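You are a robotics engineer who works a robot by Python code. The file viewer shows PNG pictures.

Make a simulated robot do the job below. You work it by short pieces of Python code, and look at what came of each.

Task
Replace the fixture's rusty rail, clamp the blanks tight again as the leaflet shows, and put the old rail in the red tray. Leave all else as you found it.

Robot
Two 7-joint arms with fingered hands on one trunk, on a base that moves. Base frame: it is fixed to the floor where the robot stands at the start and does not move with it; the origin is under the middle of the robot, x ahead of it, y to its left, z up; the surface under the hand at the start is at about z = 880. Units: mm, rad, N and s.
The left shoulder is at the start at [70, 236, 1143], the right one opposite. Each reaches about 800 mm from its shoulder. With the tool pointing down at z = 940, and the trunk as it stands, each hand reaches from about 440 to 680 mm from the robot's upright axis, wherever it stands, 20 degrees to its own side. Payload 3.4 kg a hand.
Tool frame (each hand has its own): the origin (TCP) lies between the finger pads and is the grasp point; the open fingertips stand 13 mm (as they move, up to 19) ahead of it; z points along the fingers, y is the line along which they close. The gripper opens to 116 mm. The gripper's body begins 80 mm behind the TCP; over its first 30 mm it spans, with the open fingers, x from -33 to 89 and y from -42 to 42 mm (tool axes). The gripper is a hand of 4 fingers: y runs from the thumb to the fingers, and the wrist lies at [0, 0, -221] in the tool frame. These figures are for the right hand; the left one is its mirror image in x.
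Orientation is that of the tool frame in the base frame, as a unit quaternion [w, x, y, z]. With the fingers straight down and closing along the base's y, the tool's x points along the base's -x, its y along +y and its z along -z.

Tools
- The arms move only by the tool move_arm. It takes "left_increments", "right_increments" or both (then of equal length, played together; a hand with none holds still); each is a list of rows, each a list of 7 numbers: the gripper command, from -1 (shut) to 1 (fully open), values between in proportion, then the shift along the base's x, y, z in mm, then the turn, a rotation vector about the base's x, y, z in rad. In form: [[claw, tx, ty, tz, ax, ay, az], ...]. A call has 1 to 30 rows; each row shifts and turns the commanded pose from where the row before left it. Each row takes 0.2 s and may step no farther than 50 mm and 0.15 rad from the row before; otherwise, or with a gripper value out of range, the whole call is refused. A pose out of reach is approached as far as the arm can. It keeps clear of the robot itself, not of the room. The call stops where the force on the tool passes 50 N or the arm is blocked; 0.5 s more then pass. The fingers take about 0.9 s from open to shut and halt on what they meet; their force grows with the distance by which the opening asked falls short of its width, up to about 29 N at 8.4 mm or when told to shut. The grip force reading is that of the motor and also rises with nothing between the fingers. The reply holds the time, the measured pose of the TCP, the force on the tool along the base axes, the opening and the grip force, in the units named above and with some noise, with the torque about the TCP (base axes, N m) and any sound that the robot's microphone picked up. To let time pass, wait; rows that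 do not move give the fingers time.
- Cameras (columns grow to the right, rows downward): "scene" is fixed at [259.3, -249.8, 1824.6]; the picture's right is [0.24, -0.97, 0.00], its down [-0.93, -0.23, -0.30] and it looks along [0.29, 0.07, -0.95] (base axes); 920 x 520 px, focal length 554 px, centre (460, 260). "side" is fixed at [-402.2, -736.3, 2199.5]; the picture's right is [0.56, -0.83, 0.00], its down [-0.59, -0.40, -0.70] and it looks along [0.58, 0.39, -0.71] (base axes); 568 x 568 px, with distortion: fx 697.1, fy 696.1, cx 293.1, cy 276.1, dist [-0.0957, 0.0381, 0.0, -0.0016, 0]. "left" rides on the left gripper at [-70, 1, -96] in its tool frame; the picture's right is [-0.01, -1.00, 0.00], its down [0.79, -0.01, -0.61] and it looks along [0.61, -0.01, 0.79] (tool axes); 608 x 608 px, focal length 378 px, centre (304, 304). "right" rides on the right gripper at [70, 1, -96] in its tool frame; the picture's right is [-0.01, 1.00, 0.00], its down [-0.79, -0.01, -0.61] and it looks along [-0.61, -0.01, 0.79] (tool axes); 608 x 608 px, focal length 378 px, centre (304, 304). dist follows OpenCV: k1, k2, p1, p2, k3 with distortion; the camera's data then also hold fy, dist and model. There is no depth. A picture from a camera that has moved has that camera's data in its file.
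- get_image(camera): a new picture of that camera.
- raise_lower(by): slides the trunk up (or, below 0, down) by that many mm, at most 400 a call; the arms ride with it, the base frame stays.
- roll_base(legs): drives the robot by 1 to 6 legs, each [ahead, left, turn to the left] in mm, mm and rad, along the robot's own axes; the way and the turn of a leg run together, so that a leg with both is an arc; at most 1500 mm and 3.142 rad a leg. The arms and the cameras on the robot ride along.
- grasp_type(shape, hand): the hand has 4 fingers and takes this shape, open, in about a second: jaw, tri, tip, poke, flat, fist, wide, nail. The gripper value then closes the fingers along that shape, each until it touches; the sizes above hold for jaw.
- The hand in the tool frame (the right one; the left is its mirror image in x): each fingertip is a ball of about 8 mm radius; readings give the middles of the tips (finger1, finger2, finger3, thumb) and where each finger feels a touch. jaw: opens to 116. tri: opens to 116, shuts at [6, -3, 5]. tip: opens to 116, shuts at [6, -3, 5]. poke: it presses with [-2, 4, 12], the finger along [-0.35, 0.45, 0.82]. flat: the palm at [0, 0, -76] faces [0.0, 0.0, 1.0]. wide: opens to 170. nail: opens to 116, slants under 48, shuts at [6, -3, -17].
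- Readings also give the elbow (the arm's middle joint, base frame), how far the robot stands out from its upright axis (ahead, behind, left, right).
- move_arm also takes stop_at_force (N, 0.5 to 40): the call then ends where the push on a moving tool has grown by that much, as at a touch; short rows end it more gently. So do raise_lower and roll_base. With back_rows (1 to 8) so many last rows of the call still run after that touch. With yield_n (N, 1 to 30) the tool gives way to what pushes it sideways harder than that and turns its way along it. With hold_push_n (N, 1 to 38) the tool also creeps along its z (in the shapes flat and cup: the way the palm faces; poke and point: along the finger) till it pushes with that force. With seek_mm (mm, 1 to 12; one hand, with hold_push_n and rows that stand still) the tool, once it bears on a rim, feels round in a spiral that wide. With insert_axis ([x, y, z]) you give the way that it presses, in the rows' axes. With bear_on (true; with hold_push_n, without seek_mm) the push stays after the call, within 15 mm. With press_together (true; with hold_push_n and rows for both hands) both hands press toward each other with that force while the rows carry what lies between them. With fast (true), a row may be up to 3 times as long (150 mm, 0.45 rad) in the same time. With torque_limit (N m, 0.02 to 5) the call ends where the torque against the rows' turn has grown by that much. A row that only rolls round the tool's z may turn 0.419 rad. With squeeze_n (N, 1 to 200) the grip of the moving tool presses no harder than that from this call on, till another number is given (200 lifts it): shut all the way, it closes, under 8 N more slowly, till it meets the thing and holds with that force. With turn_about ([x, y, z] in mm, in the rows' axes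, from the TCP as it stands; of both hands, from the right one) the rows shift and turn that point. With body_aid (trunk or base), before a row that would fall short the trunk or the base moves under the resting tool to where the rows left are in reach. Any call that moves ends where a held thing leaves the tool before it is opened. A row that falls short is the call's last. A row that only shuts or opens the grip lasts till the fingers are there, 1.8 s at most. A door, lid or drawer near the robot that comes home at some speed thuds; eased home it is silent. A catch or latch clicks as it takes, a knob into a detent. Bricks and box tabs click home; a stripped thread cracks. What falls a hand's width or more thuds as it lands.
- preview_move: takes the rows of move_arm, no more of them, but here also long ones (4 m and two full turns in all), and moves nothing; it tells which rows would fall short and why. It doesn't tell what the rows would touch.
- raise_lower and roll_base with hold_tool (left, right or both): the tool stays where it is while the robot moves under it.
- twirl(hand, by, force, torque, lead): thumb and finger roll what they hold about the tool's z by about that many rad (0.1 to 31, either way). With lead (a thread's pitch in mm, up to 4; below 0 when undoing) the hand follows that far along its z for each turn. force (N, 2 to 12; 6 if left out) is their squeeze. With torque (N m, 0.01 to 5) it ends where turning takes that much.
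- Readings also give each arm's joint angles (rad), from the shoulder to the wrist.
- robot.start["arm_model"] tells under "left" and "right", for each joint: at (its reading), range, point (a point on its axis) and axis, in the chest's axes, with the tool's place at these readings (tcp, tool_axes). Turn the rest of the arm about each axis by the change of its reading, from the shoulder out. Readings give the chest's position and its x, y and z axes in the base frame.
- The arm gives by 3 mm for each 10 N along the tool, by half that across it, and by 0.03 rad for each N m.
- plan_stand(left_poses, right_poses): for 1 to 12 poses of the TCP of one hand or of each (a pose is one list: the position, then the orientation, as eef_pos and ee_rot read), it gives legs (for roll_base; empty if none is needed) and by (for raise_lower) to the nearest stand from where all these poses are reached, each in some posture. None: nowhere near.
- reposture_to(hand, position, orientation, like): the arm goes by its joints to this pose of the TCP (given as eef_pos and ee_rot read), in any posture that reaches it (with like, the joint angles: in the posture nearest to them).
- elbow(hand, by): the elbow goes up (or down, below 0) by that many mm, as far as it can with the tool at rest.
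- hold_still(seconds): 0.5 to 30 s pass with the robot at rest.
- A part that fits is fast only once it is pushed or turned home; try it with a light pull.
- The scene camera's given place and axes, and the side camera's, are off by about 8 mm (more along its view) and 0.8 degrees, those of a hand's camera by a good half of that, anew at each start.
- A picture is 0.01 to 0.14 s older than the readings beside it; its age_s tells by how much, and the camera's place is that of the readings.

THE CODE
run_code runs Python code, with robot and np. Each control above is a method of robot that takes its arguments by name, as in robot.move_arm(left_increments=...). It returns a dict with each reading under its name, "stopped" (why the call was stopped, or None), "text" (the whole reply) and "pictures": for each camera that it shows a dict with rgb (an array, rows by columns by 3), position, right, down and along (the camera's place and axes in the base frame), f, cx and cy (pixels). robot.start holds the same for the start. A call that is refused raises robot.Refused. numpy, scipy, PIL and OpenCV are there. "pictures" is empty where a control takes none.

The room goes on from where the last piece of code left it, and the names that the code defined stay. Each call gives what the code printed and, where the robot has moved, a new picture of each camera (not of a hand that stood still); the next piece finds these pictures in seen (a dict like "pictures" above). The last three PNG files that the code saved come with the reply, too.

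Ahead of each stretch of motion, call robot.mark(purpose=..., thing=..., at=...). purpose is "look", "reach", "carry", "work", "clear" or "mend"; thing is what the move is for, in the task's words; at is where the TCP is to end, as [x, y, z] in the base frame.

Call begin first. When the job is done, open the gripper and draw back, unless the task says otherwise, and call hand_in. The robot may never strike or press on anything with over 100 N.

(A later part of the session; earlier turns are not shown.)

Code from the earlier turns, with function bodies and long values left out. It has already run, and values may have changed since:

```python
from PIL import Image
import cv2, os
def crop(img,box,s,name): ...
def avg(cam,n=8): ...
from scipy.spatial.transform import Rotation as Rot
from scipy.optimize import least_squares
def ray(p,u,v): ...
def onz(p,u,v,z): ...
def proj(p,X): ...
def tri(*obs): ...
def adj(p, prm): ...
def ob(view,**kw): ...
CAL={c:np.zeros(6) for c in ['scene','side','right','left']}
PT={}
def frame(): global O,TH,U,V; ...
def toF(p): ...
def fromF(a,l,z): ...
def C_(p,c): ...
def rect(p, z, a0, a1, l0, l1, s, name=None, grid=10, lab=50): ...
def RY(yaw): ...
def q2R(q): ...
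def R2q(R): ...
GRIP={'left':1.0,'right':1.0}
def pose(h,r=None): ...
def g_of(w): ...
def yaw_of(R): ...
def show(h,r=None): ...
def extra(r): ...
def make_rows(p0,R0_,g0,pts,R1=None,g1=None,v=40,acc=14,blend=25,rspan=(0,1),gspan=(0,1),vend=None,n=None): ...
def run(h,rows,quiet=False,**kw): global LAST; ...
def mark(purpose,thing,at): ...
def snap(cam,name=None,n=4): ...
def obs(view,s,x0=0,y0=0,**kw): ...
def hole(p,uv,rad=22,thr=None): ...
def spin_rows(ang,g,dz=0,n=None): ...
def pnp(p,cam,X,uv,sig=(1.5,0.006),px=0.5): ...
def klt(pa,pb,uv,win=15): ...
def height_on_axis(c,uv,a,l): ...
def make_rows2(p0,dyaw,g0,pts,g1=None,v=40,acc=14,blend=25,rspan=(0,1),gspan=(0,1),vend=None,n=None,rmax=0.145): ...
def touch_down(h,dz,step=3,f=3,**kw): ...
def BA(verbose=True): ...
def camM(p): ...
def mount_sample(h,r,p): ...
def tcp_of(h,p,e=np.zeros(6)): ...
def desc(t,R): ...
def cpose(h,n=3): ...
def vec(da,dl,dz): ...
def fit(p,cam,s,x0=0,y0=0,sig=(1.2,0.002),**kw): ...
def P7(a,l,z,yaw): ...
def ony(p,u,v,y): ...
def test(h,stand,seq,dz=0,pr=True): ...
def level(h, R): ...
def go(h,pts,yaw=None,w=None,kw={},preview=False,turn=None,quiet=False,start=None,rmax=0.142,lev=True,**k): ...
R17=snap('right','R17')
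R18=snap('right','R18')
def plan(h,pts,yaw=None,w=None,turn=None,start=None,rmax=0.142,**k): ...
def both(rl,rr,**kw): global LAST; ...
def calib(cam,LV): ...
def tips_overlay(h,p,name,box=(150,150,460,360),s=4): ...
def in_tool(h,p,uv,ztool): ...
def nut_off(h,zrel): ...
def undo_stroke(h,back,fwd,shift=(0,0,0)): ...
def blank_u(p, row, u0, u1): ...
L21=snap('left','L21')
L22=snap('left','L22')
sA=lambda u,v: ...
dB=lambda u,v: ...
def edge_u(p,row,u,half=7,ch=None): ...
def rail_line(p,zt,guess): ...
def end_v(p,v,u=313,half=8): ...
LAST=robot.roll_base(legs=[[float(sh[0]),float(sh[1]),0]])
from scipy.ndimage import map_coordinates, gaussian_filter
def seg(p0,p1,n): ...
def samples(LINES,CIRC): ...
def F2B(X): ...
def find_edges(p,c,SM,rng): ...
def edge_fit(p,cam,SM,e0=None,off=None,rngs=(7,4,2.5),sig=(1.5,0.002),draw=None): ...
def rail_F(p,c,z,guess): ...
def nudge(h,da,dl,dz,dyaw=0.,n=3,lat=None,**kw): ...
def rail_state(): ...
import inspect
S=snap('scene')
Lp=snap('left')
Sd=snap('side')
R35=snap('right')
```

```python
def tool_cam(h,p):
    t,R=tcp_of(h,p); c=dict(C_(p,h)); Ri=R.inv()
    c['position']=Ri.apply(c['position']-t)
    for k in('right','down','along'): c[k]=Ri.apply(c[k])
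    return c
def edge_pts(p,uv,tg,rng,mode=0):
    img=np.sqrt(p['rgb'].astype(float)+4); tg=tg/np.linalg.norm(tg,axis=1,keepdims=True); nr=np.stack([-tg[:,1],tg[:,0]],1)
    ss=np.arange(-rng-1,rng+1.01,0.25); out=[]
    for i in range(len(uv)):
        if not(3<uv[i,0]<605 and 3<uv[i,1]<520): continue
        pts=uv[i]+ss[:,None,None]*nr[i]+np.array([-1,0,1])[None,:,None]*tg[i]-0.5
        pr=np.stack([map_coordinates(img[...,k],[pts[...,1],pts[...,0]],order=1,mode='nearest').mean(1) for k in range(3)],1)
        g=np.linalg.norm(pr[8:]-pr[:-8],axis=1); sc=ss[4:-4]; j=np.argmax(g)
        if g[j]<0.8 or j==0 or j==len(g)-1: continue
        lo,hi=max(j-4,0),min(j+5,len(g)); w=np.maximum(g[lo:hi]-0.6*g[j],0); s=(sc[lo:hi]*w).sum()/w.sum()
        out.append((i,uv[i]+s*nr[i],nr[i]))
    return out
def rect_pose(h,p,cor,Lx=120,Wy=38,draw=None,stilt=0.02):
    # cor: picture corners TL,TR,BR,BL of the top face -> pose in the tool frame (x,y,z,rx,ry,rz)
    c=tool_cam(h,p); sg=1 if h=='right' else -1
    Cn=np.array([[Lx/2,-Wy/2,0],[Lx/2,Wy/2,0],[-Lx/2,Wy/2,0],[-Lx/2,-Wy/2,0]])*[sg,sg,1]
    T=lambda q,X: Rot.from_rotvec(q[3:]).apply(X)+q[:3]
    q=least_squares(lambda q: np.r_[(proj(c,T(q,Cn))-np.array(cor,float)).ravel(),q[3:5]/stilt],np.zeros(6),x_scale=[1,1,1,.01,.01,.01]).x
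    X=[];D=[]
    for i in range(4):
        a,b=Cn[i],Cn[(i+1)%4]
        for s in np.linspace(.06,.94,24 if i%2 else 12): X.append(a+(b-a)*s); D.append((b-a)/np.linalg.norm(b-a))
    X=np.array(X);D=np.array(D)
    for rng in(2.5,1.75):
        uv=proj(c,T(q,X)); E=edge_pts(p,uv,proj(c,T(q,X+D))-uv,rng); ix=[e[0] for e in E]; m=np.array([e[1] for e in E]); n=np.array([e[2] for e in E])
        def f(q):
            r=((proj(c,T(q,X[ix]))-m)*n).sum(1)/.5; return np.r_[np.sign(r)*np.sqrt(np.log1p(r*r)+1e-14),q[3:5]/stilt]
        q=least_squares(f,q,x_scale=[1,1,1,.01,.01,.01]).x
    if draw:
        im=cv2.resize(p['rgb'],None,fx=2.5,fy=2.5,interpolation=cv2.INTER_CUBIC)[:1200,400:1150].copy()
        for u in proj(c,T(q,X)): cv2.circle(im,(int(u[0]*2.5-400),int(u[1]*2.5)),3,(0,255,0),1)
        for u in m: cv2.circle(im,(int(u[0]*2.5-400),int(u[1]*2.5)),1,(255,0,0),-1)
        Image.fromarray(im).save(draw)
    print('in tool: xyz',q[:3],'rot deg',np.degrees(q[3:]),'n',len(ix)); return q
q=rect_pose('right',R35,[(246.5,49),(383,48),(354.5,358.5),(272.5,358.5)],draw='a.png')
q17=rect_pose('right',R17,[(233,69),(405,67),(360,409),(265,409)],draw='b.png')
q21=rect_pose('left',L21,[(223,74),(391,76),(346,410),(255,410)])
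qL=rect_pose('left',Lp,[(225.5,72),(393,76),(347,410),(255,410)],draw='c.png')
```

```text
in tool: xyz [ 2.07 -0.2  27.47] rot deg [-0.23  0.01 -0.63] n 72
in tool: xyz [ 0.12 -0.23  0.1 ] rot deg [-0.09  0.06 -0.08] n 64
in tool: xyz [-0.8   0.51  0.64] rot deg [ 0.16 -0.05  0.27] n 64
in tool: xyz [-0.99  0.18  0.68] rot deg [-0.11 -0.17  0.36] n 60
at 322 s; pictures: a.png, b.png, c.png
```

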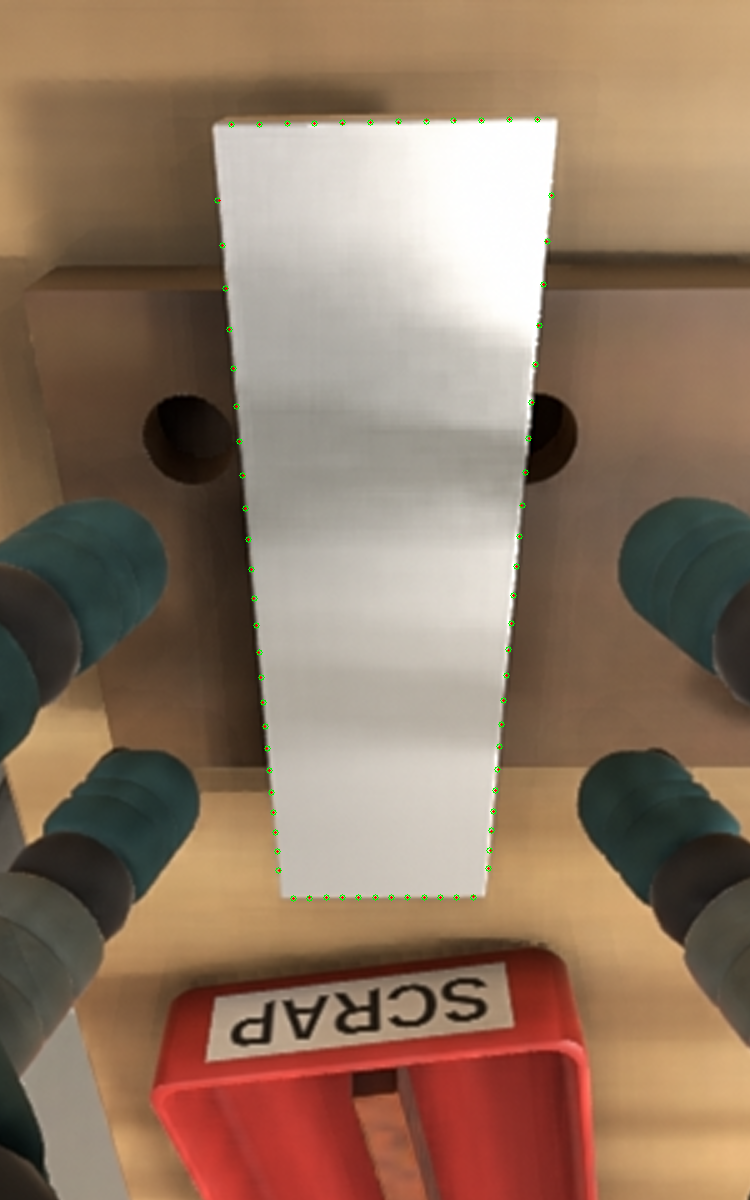

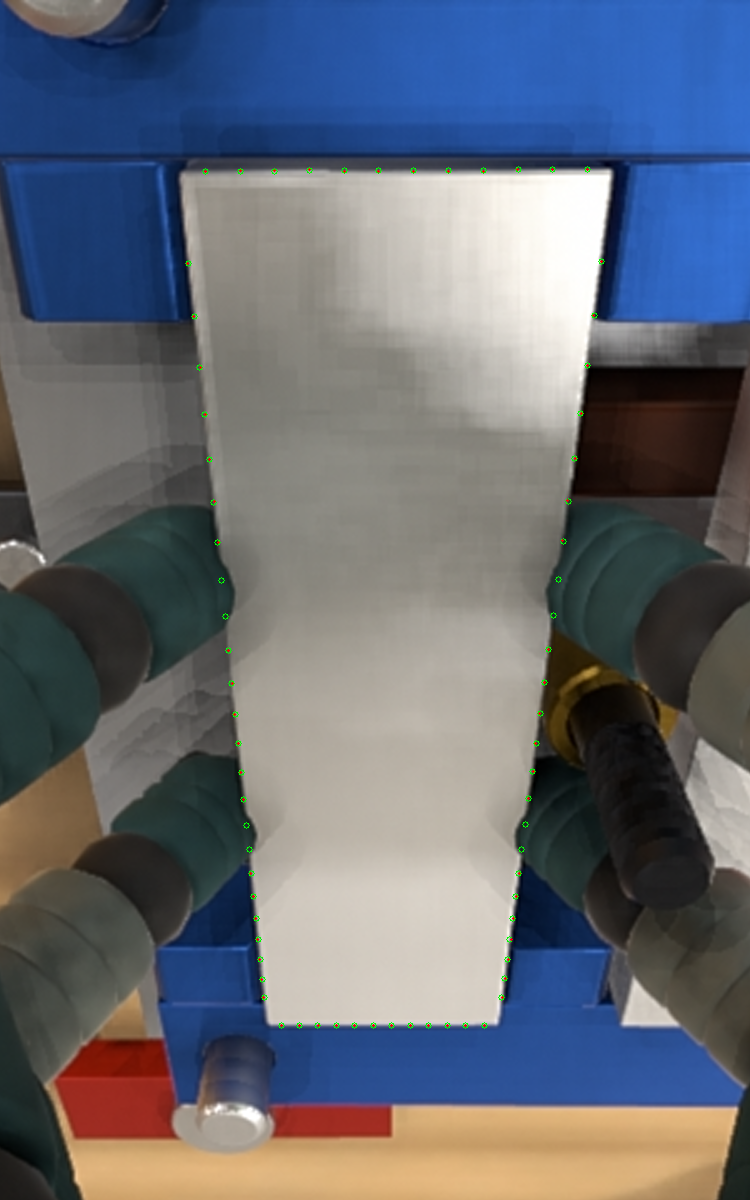

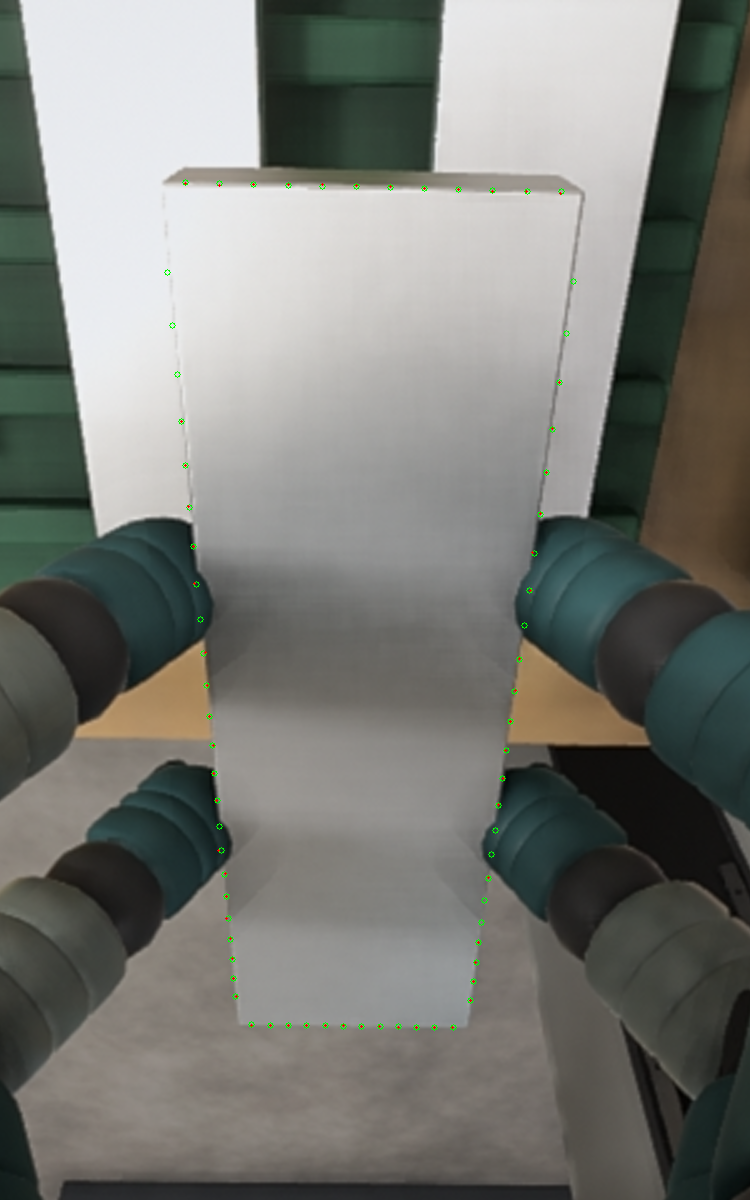

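```python
GRIP['right']=g_of(54)
nudge('right',-2.2,-0.1,-26.3,dyaw=0.5,n=5,lat=3,stop_at_force=4)
if LAST['stopped'] is None:
    run('right',[[-1,0,0,0,0,0,0]],squeeze_n=22)
R36=snap('right'); Image.fromarray(R36['rgb']).save('a.png')
q=rect_pose('right',R36,[(233,69),(405,67),(360,409),(265,409)],draw='b.png')
```

```text
right t 324.2 F-frame [   1.3  -337.06  911.2 ] yaw-TH 0.49 tilt [-0.3  -0.28] F [-0.16 -0.16  0.8 ] T [0.0, 0.01, -0.02] w 53.8 gf 0.1 stop stopped in row 5 (right hand): the force on the tool changed by as much as was asked; the commanded pose now lies on the row's line, as far along as the tool got
    ['left_touch: [[-18.1, 17.7, 4.2], [19.2, 19.3, 3.7], [18.9, -19.2, 3.2], [-18.8, -19.5, 4.3]]', "right joints allow a turn about the tool's z of: [1.047, -4.887]", "stopped in row 5 (right hand): the force on the tool changed by as much as was asked; the commanded pose now lies on the row's line, as far along as the tool got"]
in tool: xyz [-3.11  0.13  2.78] rot deg [ 0.43 -0.18 -0.14] n 55
at 324 s; pictures: scene, right, side, a.png, b.png
```

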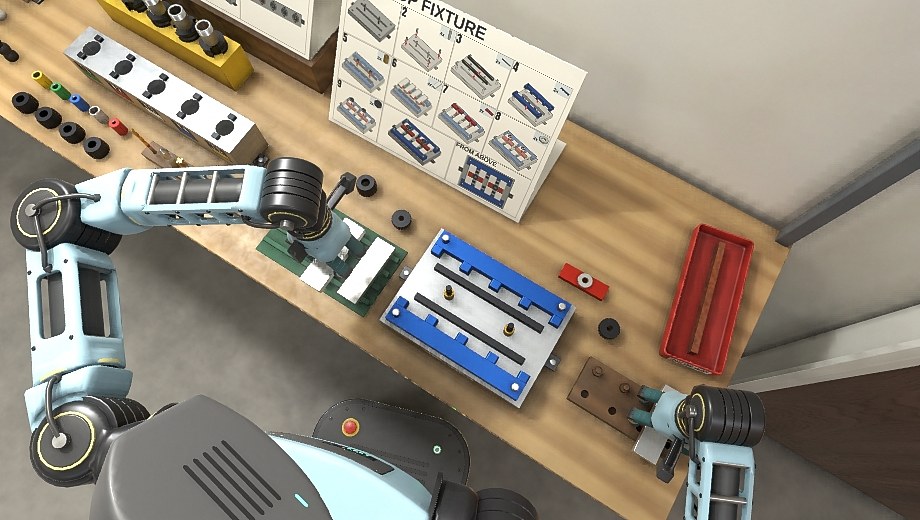

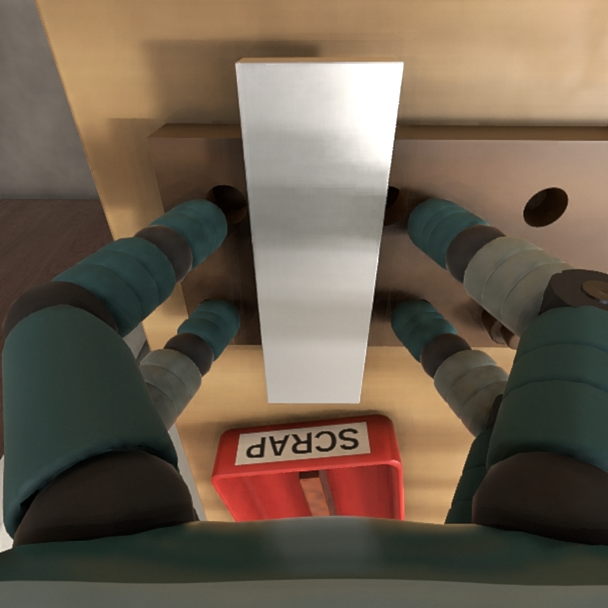

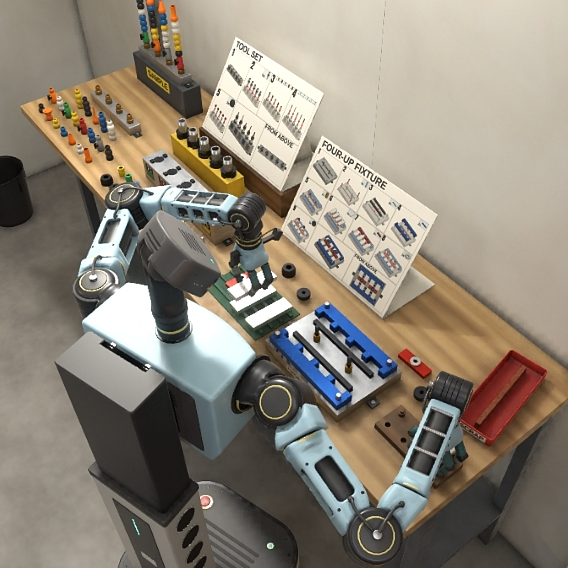

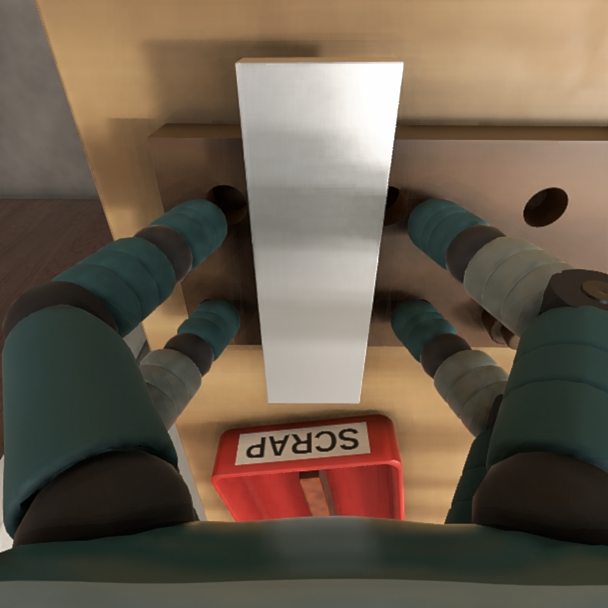

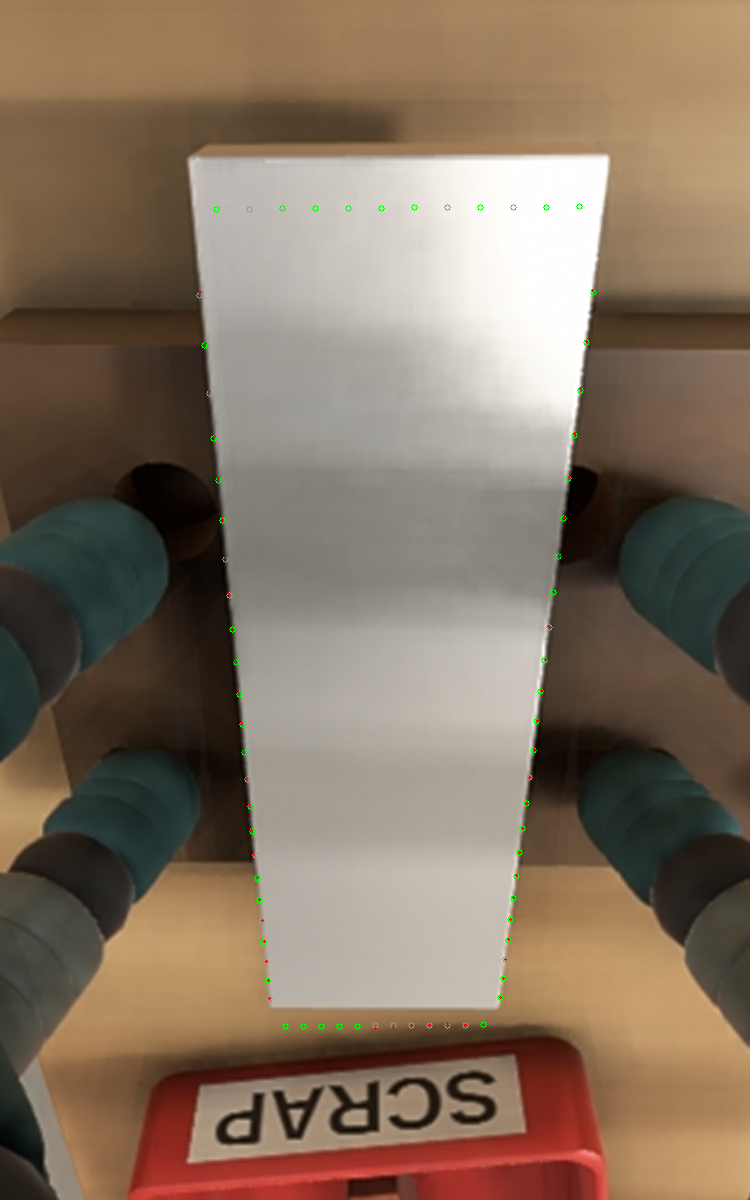

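```python
q=rect_pose('right',R36,[(235.5,62.5),(403.5,62),(359.5,403),(268,403)])
run('right',[[-1,0,0,0,0,0,0]],squeeze_n=22)
R36=snap('right')
q=rect_pose('right',R36,[(235.5,62.5),(403.5,62),(359.5,403),(268,403)],draw='b.png')
```

```text
in tool: xyz [0.92 0.08 2.93] rot deg [-0.35  0.09 -0.16] n 72
right t 325.7 F-frame [   1.4  -337.03  911.3 ] yaw-TH 0.49 tilt [-0.19 -0.26] F [ 0.66 -0.73  0.4 ] T [0.08, -0.06, 0.0] w 32.7 gf 22.0 stop None
    ['left_mean force: [-0.11, 0.3, -1.57]', 'left_touch: [[-17.4, 18.1, 3.9], [19.6, 19.1, 3.9], [19.1, -19.4, 4.1], [-18.6, -19.9, 3.6]]', 'right_mean force: [-0.05, -0.11, 0.4]', 'right_touch: [[17.8, 20.1, 5.3], [-19.1, 19.5, 5.0], [-19.9, -18.1, 5.3], [19.7, -18.1, 4.3]]', "right joints allow a turn about the tool's z of: [1.047, -4.887]"]
in tool: xyz [0.52 0.3  4.81] rot deg [ 0.2  -1.54  0.21] n 30
at 326 s; pictures: scene, right, side, b.png
```

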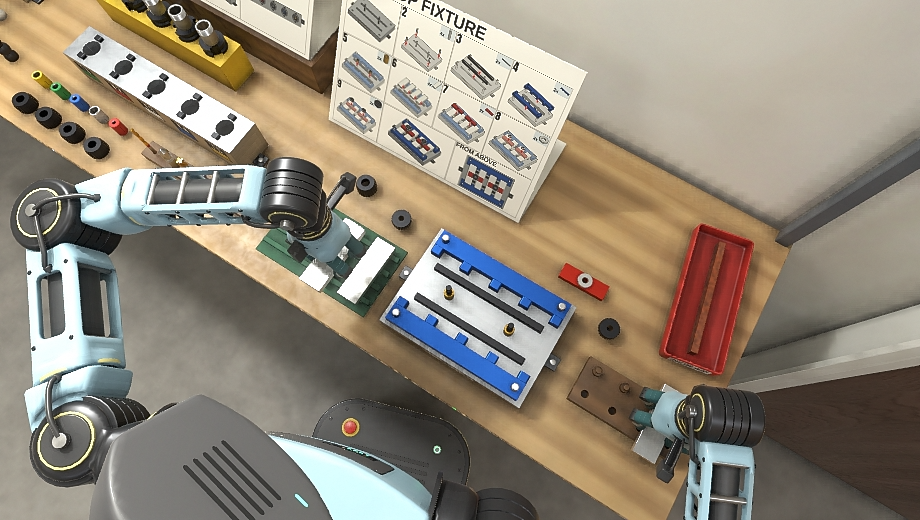

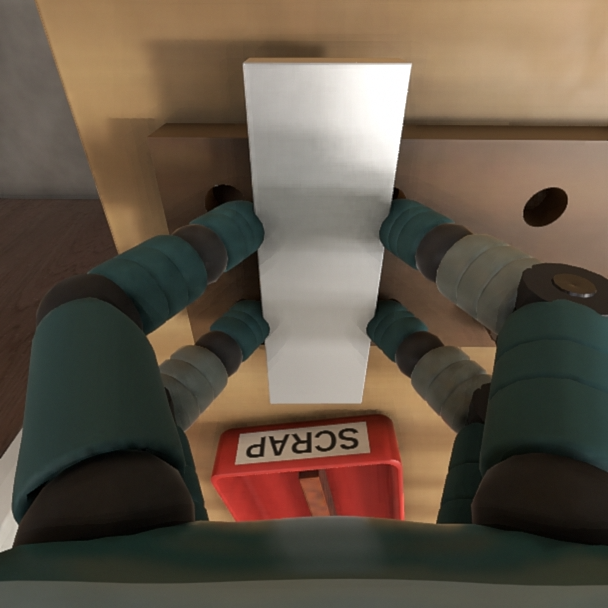

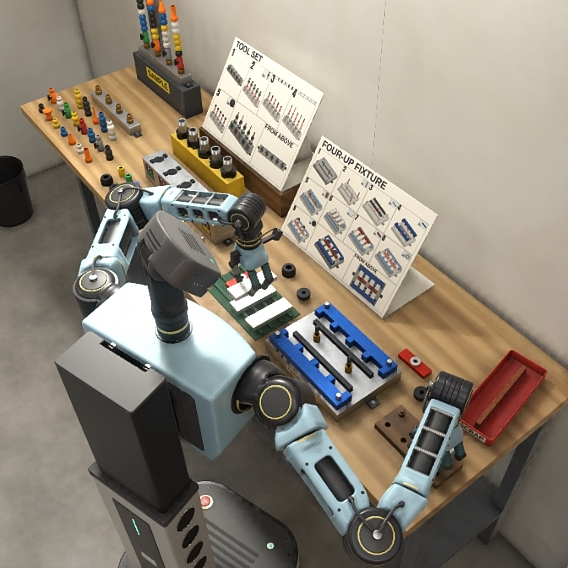

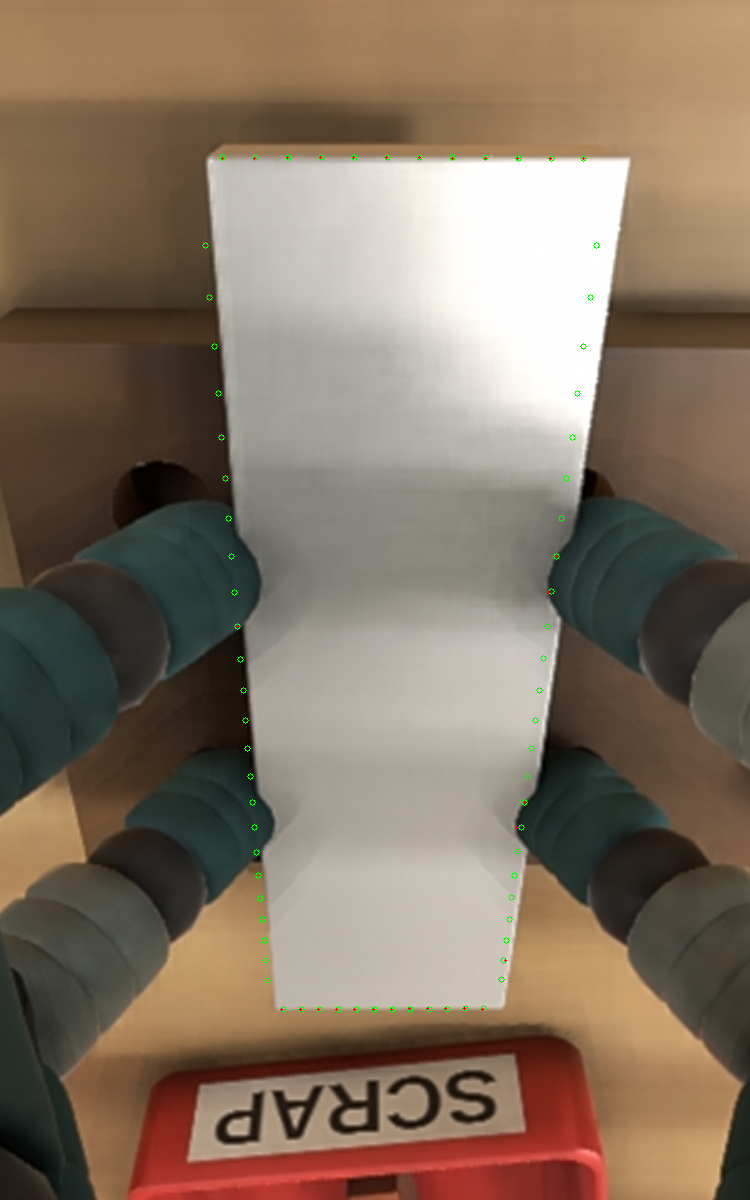

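```python
mark('carry','blank',(-1.2,-29.2,933))
go('left',[(-1.2,-29.2,1001),(-1.2,-29.2,952)],yaw=np.radians(0.3),blend=35,vend=8)
L23=snap('left'); crop(L23['rgb'],(0,0,608,520),2,'a.png')
```

```text
left t 329.6 F-frame [  0.26 -29.81 951.4 ] yaw-TH 0.15 tilt [0.08 0.24] F [-0.03 -0.54 -0.9 ] T [-0.02, 0.0, 0.02] w 34.7 gf 24.4 stop None
    ['left_touch: [[-18.1, 17.9, 4.1], [18.9, 19.4, 4.7], [18.8, -19.4, 4.0], [-18.2, -20.4, 4.2]]', 'right_touch: [[17.6, 19.9, 5.2], [-18.7, 20.6, 4.8], [-18.7, -18.4, 5.0], [18.7, -18.3, 4.0]]', "left joints allow a turn about the tool's z of: [2.618, -3.316]"]
   by camera: [ -0.76 -31.39 952.73] yaw 0.03 tilt [0.14 0.07]
at 330 s; pictures: scene, left, side, a.png
```

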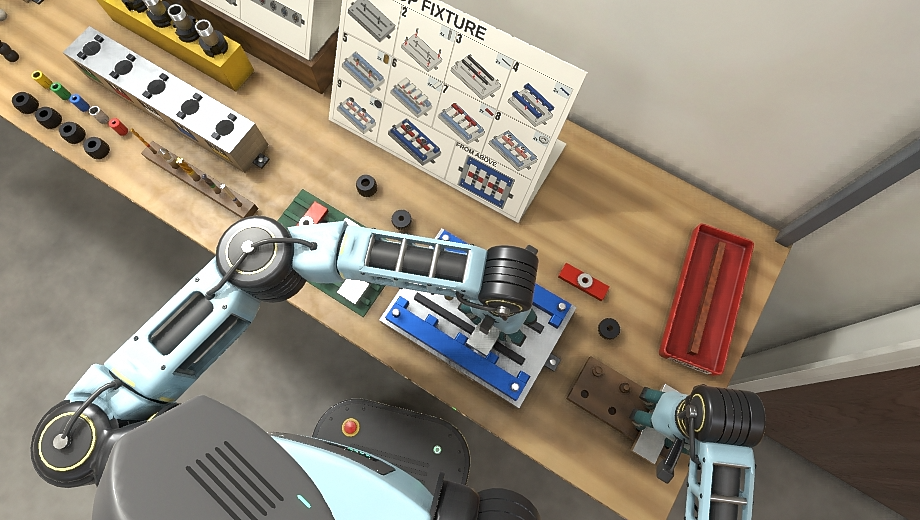

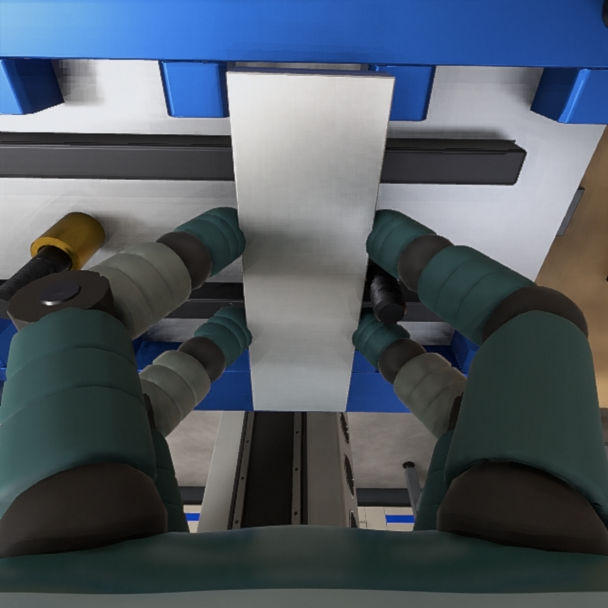

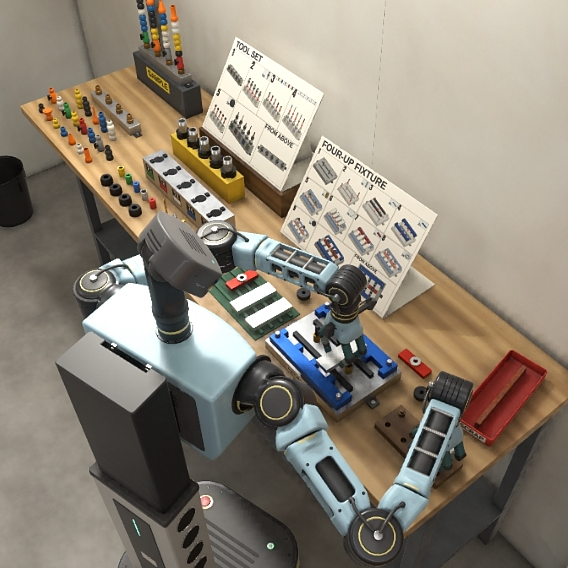

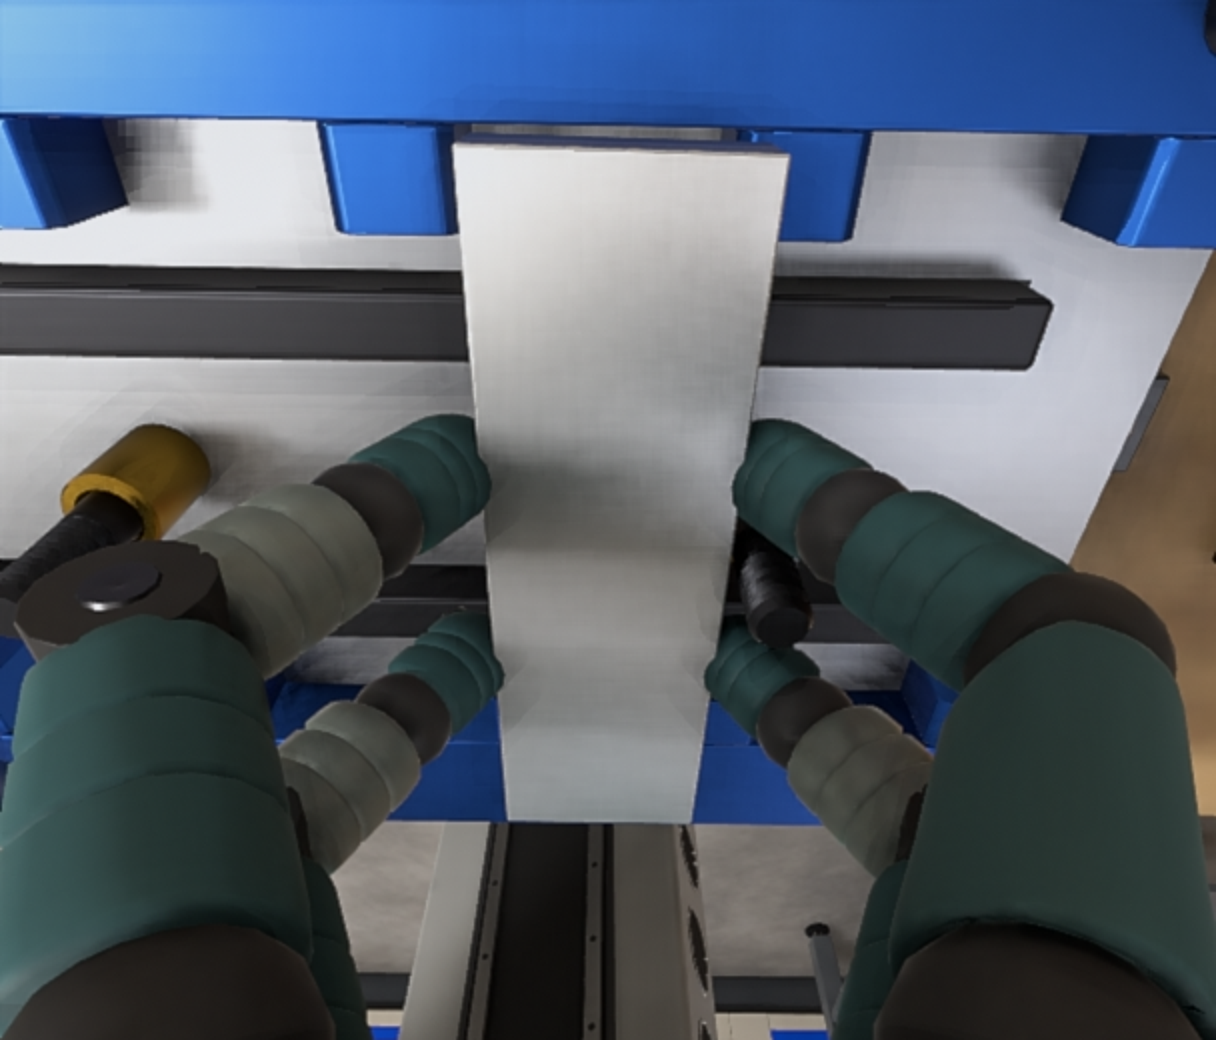

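```python
def hand_mask(h,extra_polys=()):
    m=np.zeros((608,608),np.uint8)
    PL=np.array([(0,275),(90,258),(155,226),(205,196),(262,196),(268,345),(232,384),(200,416),(175,445),(200,608),(0,608)])
    PR=np.array([(358,196),(420,196),(490,236),(570,256),(608,265),(608,608),(400,608),(425,440),(380,390),(345,340)])
    for P in [PL,PR]+[np.array(x) for x in extra_polys]: cv2.fillPoly(m,[np.round(P).astype(np.int32)],1)
    return m
ZC=927.4; AT=46.8
def comb_lines(sgn):
    # the comb on the camera's side (sgn=+1 far) with its teeth, and the other comb's outer edge
    Ls={}; ai={1:60.6,-1:-61.1}; ao={1:89.8,-1:-90.3}; at={1:46.6,-1:-47.1}
    for k,lc in enumerate([87,29,-29,-87]): Ls['in%d'%k]=seg((ai[sgn],lc+15,ZC),(ai[sgn],lc-15,ZC),8)
    for k,lc in enumerate([116,58,0,-58,-116]):
        Ls['tip%d'%k]=seg((at[sgn],lc+6,ZC),(at[sgn],lc-6,ZC),6)
        for s,nm in((9,'L'),(-9,'R')): Ls['t%d%s'%(k,nm)]=seg((at[sgn]+2.5*sgn,lc+s,ZC),(ai[sgn]-2.5*sgn,lc+s,ZC),6)
    Ls['out']=seg((ao[-sgn],120,ZC),(ao[-sgn],-120,ZC),60)
    return Ls
def held_poly(h,p,q,Lx=120,Wy=38,th=14,pad=5):
    c=tool_cam(h,p); X=np.array([[sx*Lx/2,sy*Wy/2,z] for sx in(1,-1) for sy in(1,-1) for z in(0,th)]); uv=proj(c,Rot.from_rotvec(q[3:]).apply(X)+q[:3])
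    uv=np.vstack([uv+d for d in [(pad,pad),(-pad,pad),(pad,-pad),(-pad,-pad)]]); return cv2.convexHull(uv.astype(np.float32))[:,0]
def fix_fit(h,p,q,Ls,e0=None,draw=None,skip=(),rngs=(9,4,2.5),polys=(),Lx=120,Wy=38,th=14,CIRC={}):
    SM=[s for s in samples(Ls,CIRC) if s[0] not in skip]; m=hand_mask(h,[held_poly(h,p,q,Lx,Wy,th)]+list(polys))
    e=np.zeros(6) if e0 is None else e0
    for rg in (rngs[:1],rngs[1:]):
        uv=proj(adj(p,CAL[h]+e),F2B(np.array([s[1] for s in SM])))
        S2=[s for s,u in zip(SM,uv) if 4<u[0]<604 and 4<u[1]<520 and not m[int(u[1]),int(u[0])]]
        e,c,res,ed=edge_fit(p,h,S2,e0=e,rngs=rg,sig=(2.5,0.003),draw=draw)
    t,R=tcp_of(h,p,e); print('res',res); print('true TCP',desc(t,R))
    Rb=R*Rot.from_rotvec(q[3:]); tb=t+R.apply(q[:3]); print('held part',desc(tb,Rb)); return e,(t,R),(tb,Rb)
q=rect_pose('left',L23,[(227,71.5),(394.5,76.5),(346.5,410.5),(254.5,410.5)])
_=fix_fit('left',L23,q,comb_lines(1),draw='a.png')
_=fix_fit('left',L21,q21,comb_lines(1),draw='b.png')
q22=rect_pose('left',L22,[(223,74),(391,77),(346,410),(255,410)]); _=fix_fit('left',L22,q22,comb_lines(1))
```

```text
in tool: xyz [-1.04  0.25  0.78] rot deg [-0.55  0.42  0.8 ] n 63
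res {'in1': 0.5, 'in2': 0.3, 'in3': 0.1, 'tip1': -0.2, 't1R': -0.3, 'tip2': -0.2, 't2L': 0.1, 'tip3': -0.0, 't3R': -0.3, 'tip4': -0.2, 't4L': 0.3, 'out': -0.1}
true TCP [ -0.73 -31.86 951.84] yaw 0.02 tilt [ 0.56 -0.03]
held part [  0.31 -31.61 951.07] yaw -0.77 tilt [0.15 0.52]
res {'in1': 0.2, 'in3': -0.0, 'tip2': -0.0, 't2L': 0.0, 'tip3': 0.0, 'out': 0.0}
true TCP [ -1.48 -28.69 932.96] yaw 0.06 tilt [ 0.05 -0.  ]
held part [ -0.68 -28.18 932.32] yaw -0.22 tilt [ 0.1  -0.16]
in tool: xyz [-0.79  0.5   0.76] rot deg [ 0.14 -0.14  0.26] n 66
res {'in1': 0.8, 'in2': 0.3, 'in3': 0.0, 'tip1': -0.5, 't1R': -1.0, 'tip2': -0.2, 't2L': 0.0, 'tip3': -0.1, 't3R': -0.2, 'tip4': -0.2, 't4L': 0.3, 'out': -0.0}
true TCP [ -0.86 -29.94 952.8 ] yaw 0.04 tilt [ 0.46 -0.13]
held part [ -0.06 -29.44 952.05] yaw -0.22 tilt [ 0.61 -0.26]
at 330 s; pictures: a.png, b.png
```

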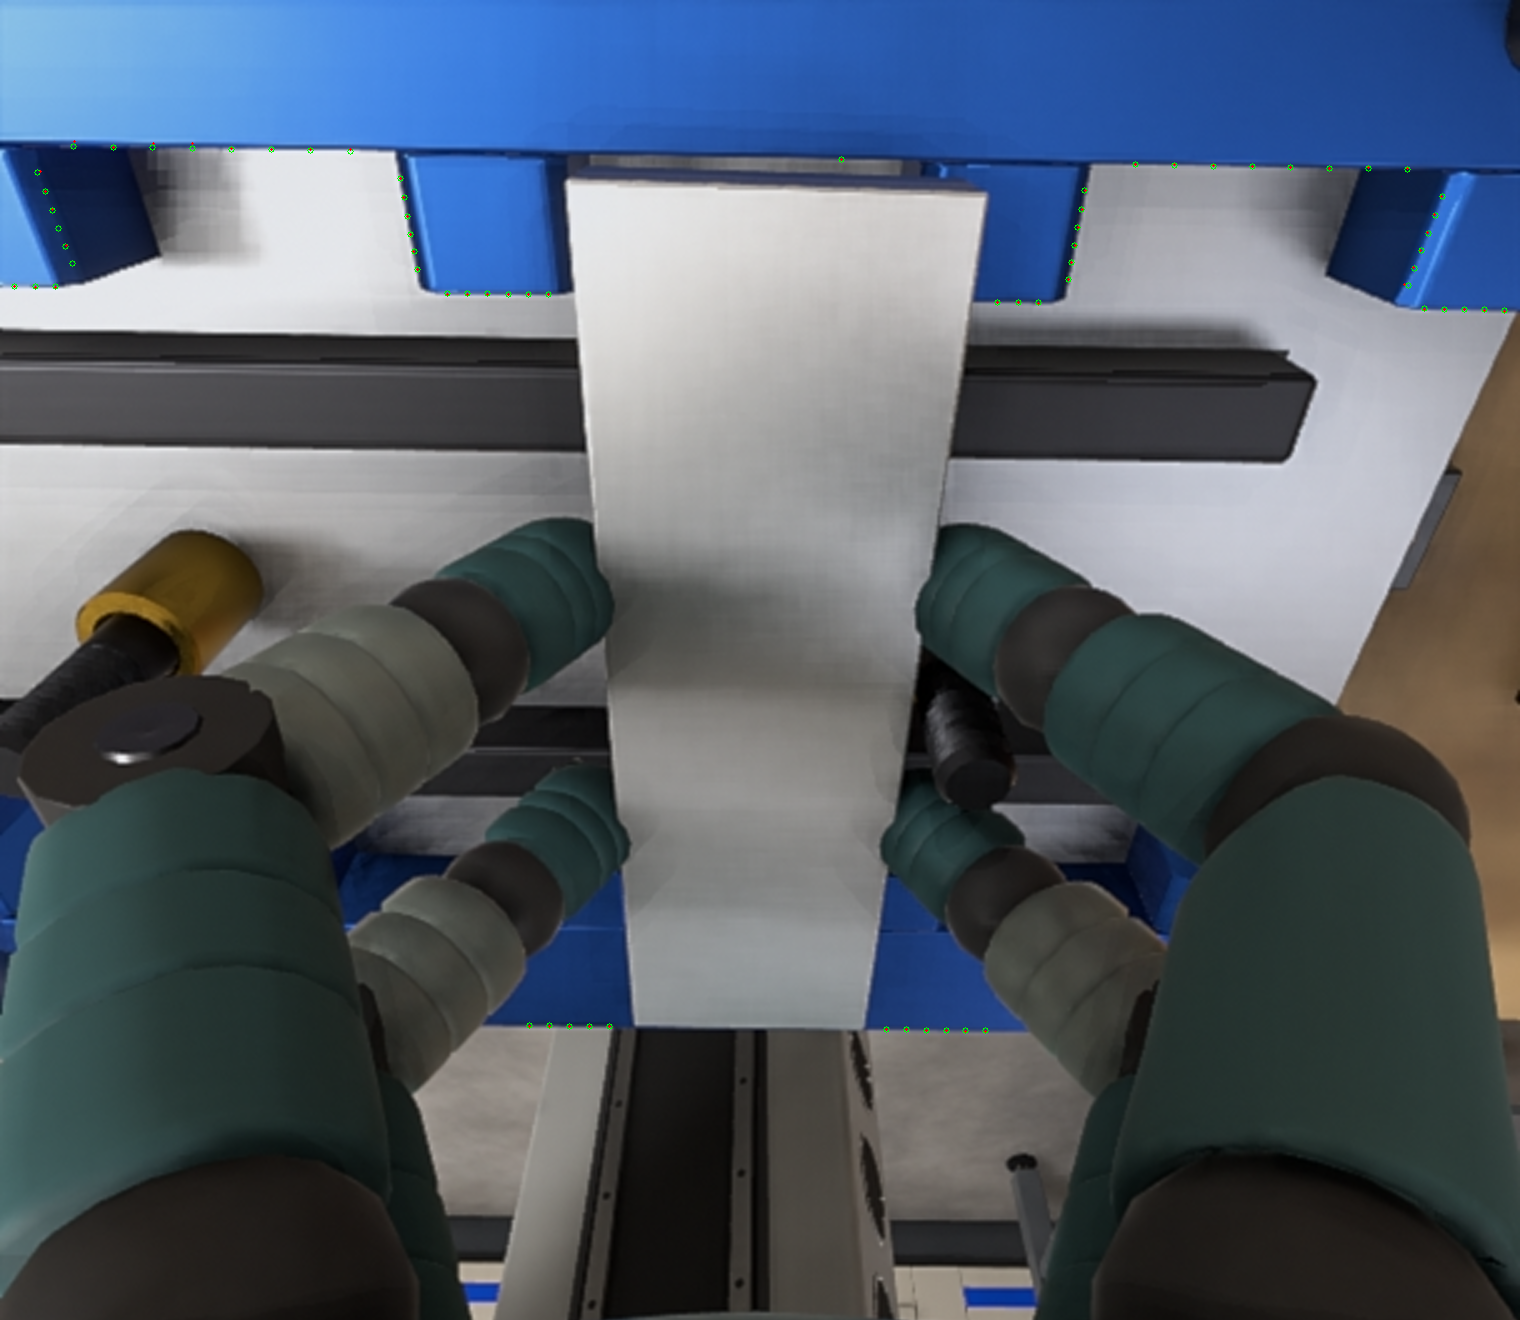

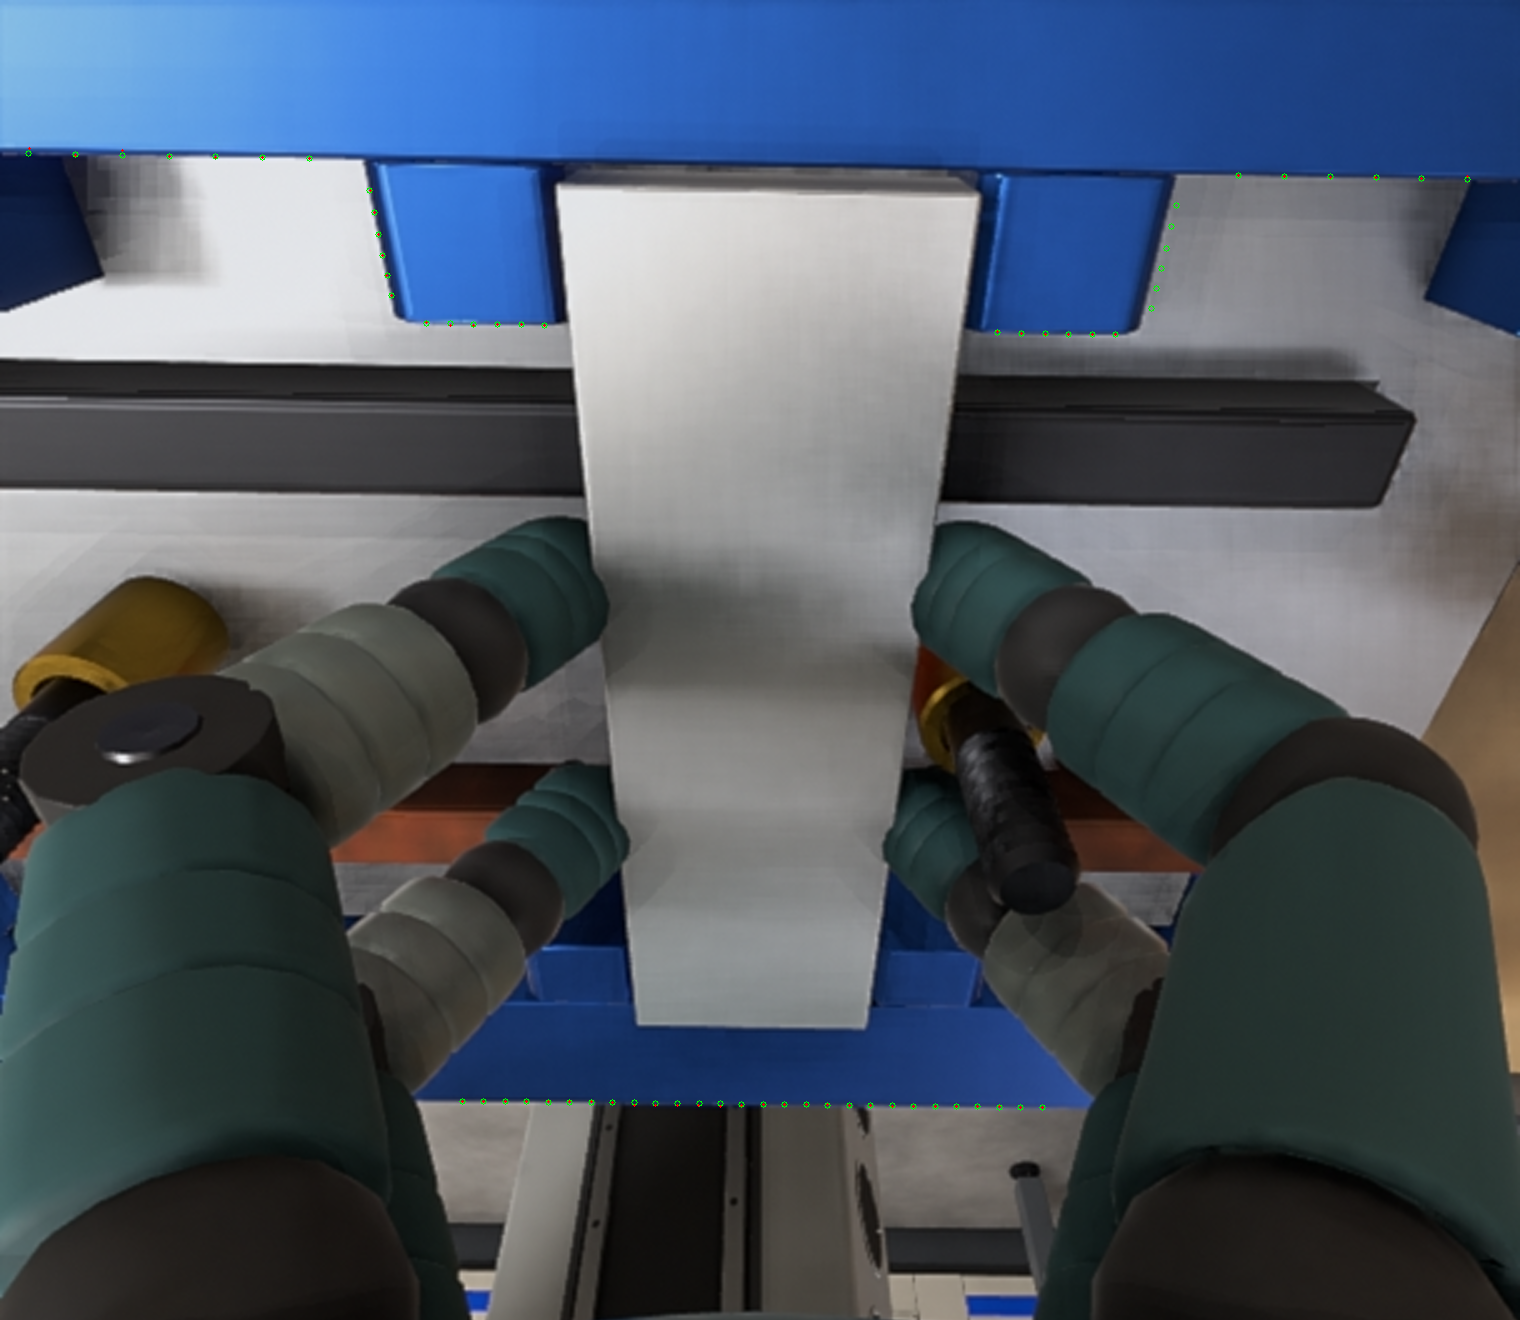

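```python
CP=dict(ZC=927.4,aiF=60.6,atF=46.6,aoN=-90.3,hw=9.,pitch=58.,aiN=-61.1,atN=-47.1,aoF=89.8)
def comb_lines(sgn,P=None):
    P=P or CP; Z=P['ZC']; Ls={}; ai={1:P['aiF'],-1:P['aiN']}; ao={1:P['aoF'],-1:P['aoN']}; at={1:P['atF'],-1:P['atN']}; pi=P['pitch']
    for k,lc in enumerate(np.array([1.5,.5,-.5,-1.5])*pi): Ls['in%d'%k]=seg((ai[sgn],lc+15,Z),(ai[sgn],lc-15,Z),8)
    for k,lc in enumerate(np.array([2,1,0,-1,-2])*pi):
        Ls['tip%d'%k]=seg((at[sgn],lc+6,Z),(at[sgn],lc-6,Z),6)
        for s,nm in((P['hw'],'L'),(-P['hw'],'R')): Ls['t%d%s'%(k,nm)]=seg((at[sgn]+2.5*sgn,lc+s,Z),(ai[sgn]-2.5*sgn,lc+s,Z),6)
    Ls['out']=seg((ao[-sgn],120,Z),(ao[-sgn],-120,Z),60)
    return Ls
obs=[]
for p,qq in((L21,q21),(L22,q22),(L23,q)):
    SM=samples(comb_lines(1),{}); m=hand_mask('left',[held_poly('left',p,qq)])
    e,_,_=fix_fit('left',p,qq,comb_lines(1),rngs=(9,6,5)); c=adj(p,CAL['left']+e); uv=proj(c,F2B(np.array([s[1] for s in SM])))
    E=[x for x in find_edges(p,c,SM,5) if not m[int(uv[x[0],1]),int(uv[x[0],0])]]
    obs.append((p,e,[x[0] for x in E],np.array([x[1] for x in E]),np.array([x[2] for x in E])))
keys=['ZC','atF','aoN','hw']
def f(x):
    P=dict(CP); P.update(zip(keys,x[:4])); X=F2B(np.array([s[1] for s in samples(comb_lines(1,P),{})])); out=[]
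    for i,(p,e0,ix,m,n) in enumerate(obs):
        e=x[4+6*i:10+6*i]; r=((proj(adj(p,CAL['left']+e),X[ix])-m)*n).sum(1)/.5
        out+=[np.sign(r)*np.sqrt(np.log1p(r*r)+1e-14),e[:3]/1.2,e[3:]/.002]
    return np.concatenate(out+[[(x[0]-927.4)/.5]])
s=least_squares(f,np.r_[[CP[k] for k in keys],np.concatenate([o[1] for o in obs])],x_scale=np.r_[np.ones(4),np.tile([1,1,1,.002,.002,.002],3)]); print(dict(zip(keys,s.x[:4])))
P2=dict(CP); P2.update(zip(keys,s.x[:4]))
for p,qq in((L21,q21),(L22,q22),(L23,q)): _=fix_fit('left',p,qq,comb_lines(1,P2),rngs=(9,5,3))
```

```text
res {'in1': 0.4, 'in3': 0.2, 'tip2': -0.3, 't2L': -0.1, 'tip3': -0.3, 't3R': 0.1, 'out': -0.0}
true TCP [ -1.38 -29.06 933.62] yaw 0.05 tilt [0.4 0. ]
held part [ -0.57 -28.55 932.98] yaw -0.23 tilt [ 0.45 -0.16]
res {'in1': 0.8, 'in2': 0.3, 'in3': 0.0, 'tip1': -0.5, 't1R': -1.0, 'tip2': -0.2, 't2L': 0.0, 'tip3': -0.1, 't3R': -0.2, 'tip4': -0.2, 't4L': 0.3, 'out': -0.0}
true TCP [ -0.86 -29.95 952.8 ] yaw 0.04 tilt [ 0.46 -0.13]
held part [ -0.06 -29.44 952.05] yaw -0.22 tilt [ 0.6  -0.27]
res {'in1': 0.5, 'in2': 0.3, 'in3': 0.1, 'tip1': -0.2, 't1R': -0.3, 'tip2': -0.2, 't2L': 0.1, 'tip3': -0.0, 't3R': -0.3, 'tip4': -0.2, 't4L': 0.3, 'out': -0.1}
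true TCP [ -0.73 -31.86 951.84] yaw 0.02 tilt [ 0.56 -0.03]
held part [  0.31 -31.61 951.07] yaw -0.77 tilt [0.15 0.52]
{'ZC': np.float64(927.3448791082369), 'atF': np.float64(46.4486665025099), 'aoN': np.float64(-91.94059045011237), 'hw': np.float64(9.073457995974074)}
res {'in1': 0.1, 'in3': 0.0, 'tip2': -0.1, 't2L': -0.0, 'tip3': 0.0, 't3R': 0.0, 'out': 0.0}
true TCP [ -1.36 -29.07 934.12] yaw 0.06 tilt [ 0.1  -0.01]
held part [ -0.56 -28.56 933.48] yaw -0.21 tilt [ 0.15 -0.17]
res {'in1': 0.6, 'in2': 0.1, 'in3': -0.2, 'tip1': -0.3, 't1R': -0.2, 'tip2': 0.0, 't2L': 0.0, 'tip3': 0.2, 't3R': -0.0, 'tip4': 0.1, 't4L': -0.0, 'out': -0.0}
true TCP [ -0.71 -29.96 953.28] yaw 0.03 tilt [ 0.06 -0.05]
held part [  0.08 -29.46 952.52] yaw -0.23 tilt [ 0.21 -0.19]
res {'in1': 0.1, 'in2': 0.1, 'in3': -0.2, 'tip1': -0.1, 't1R': 0.1, 'tip2': -0.0, 't2L': -0.0, 'tip3': 0.2, 't3R': -0.0, 'tip4': 0.1, 't4L': -0.0, 'out': 0.0}
true TCP [ -0.62 -31.85 952.24] yaw 0.03 tilt [ 0.14 -0.03]
held part [  0.42 -31.6  951.47] yaw -0.77 tilt [-0.28  0.52]
at 330 s; pictures: none, as the robot has not moved
```

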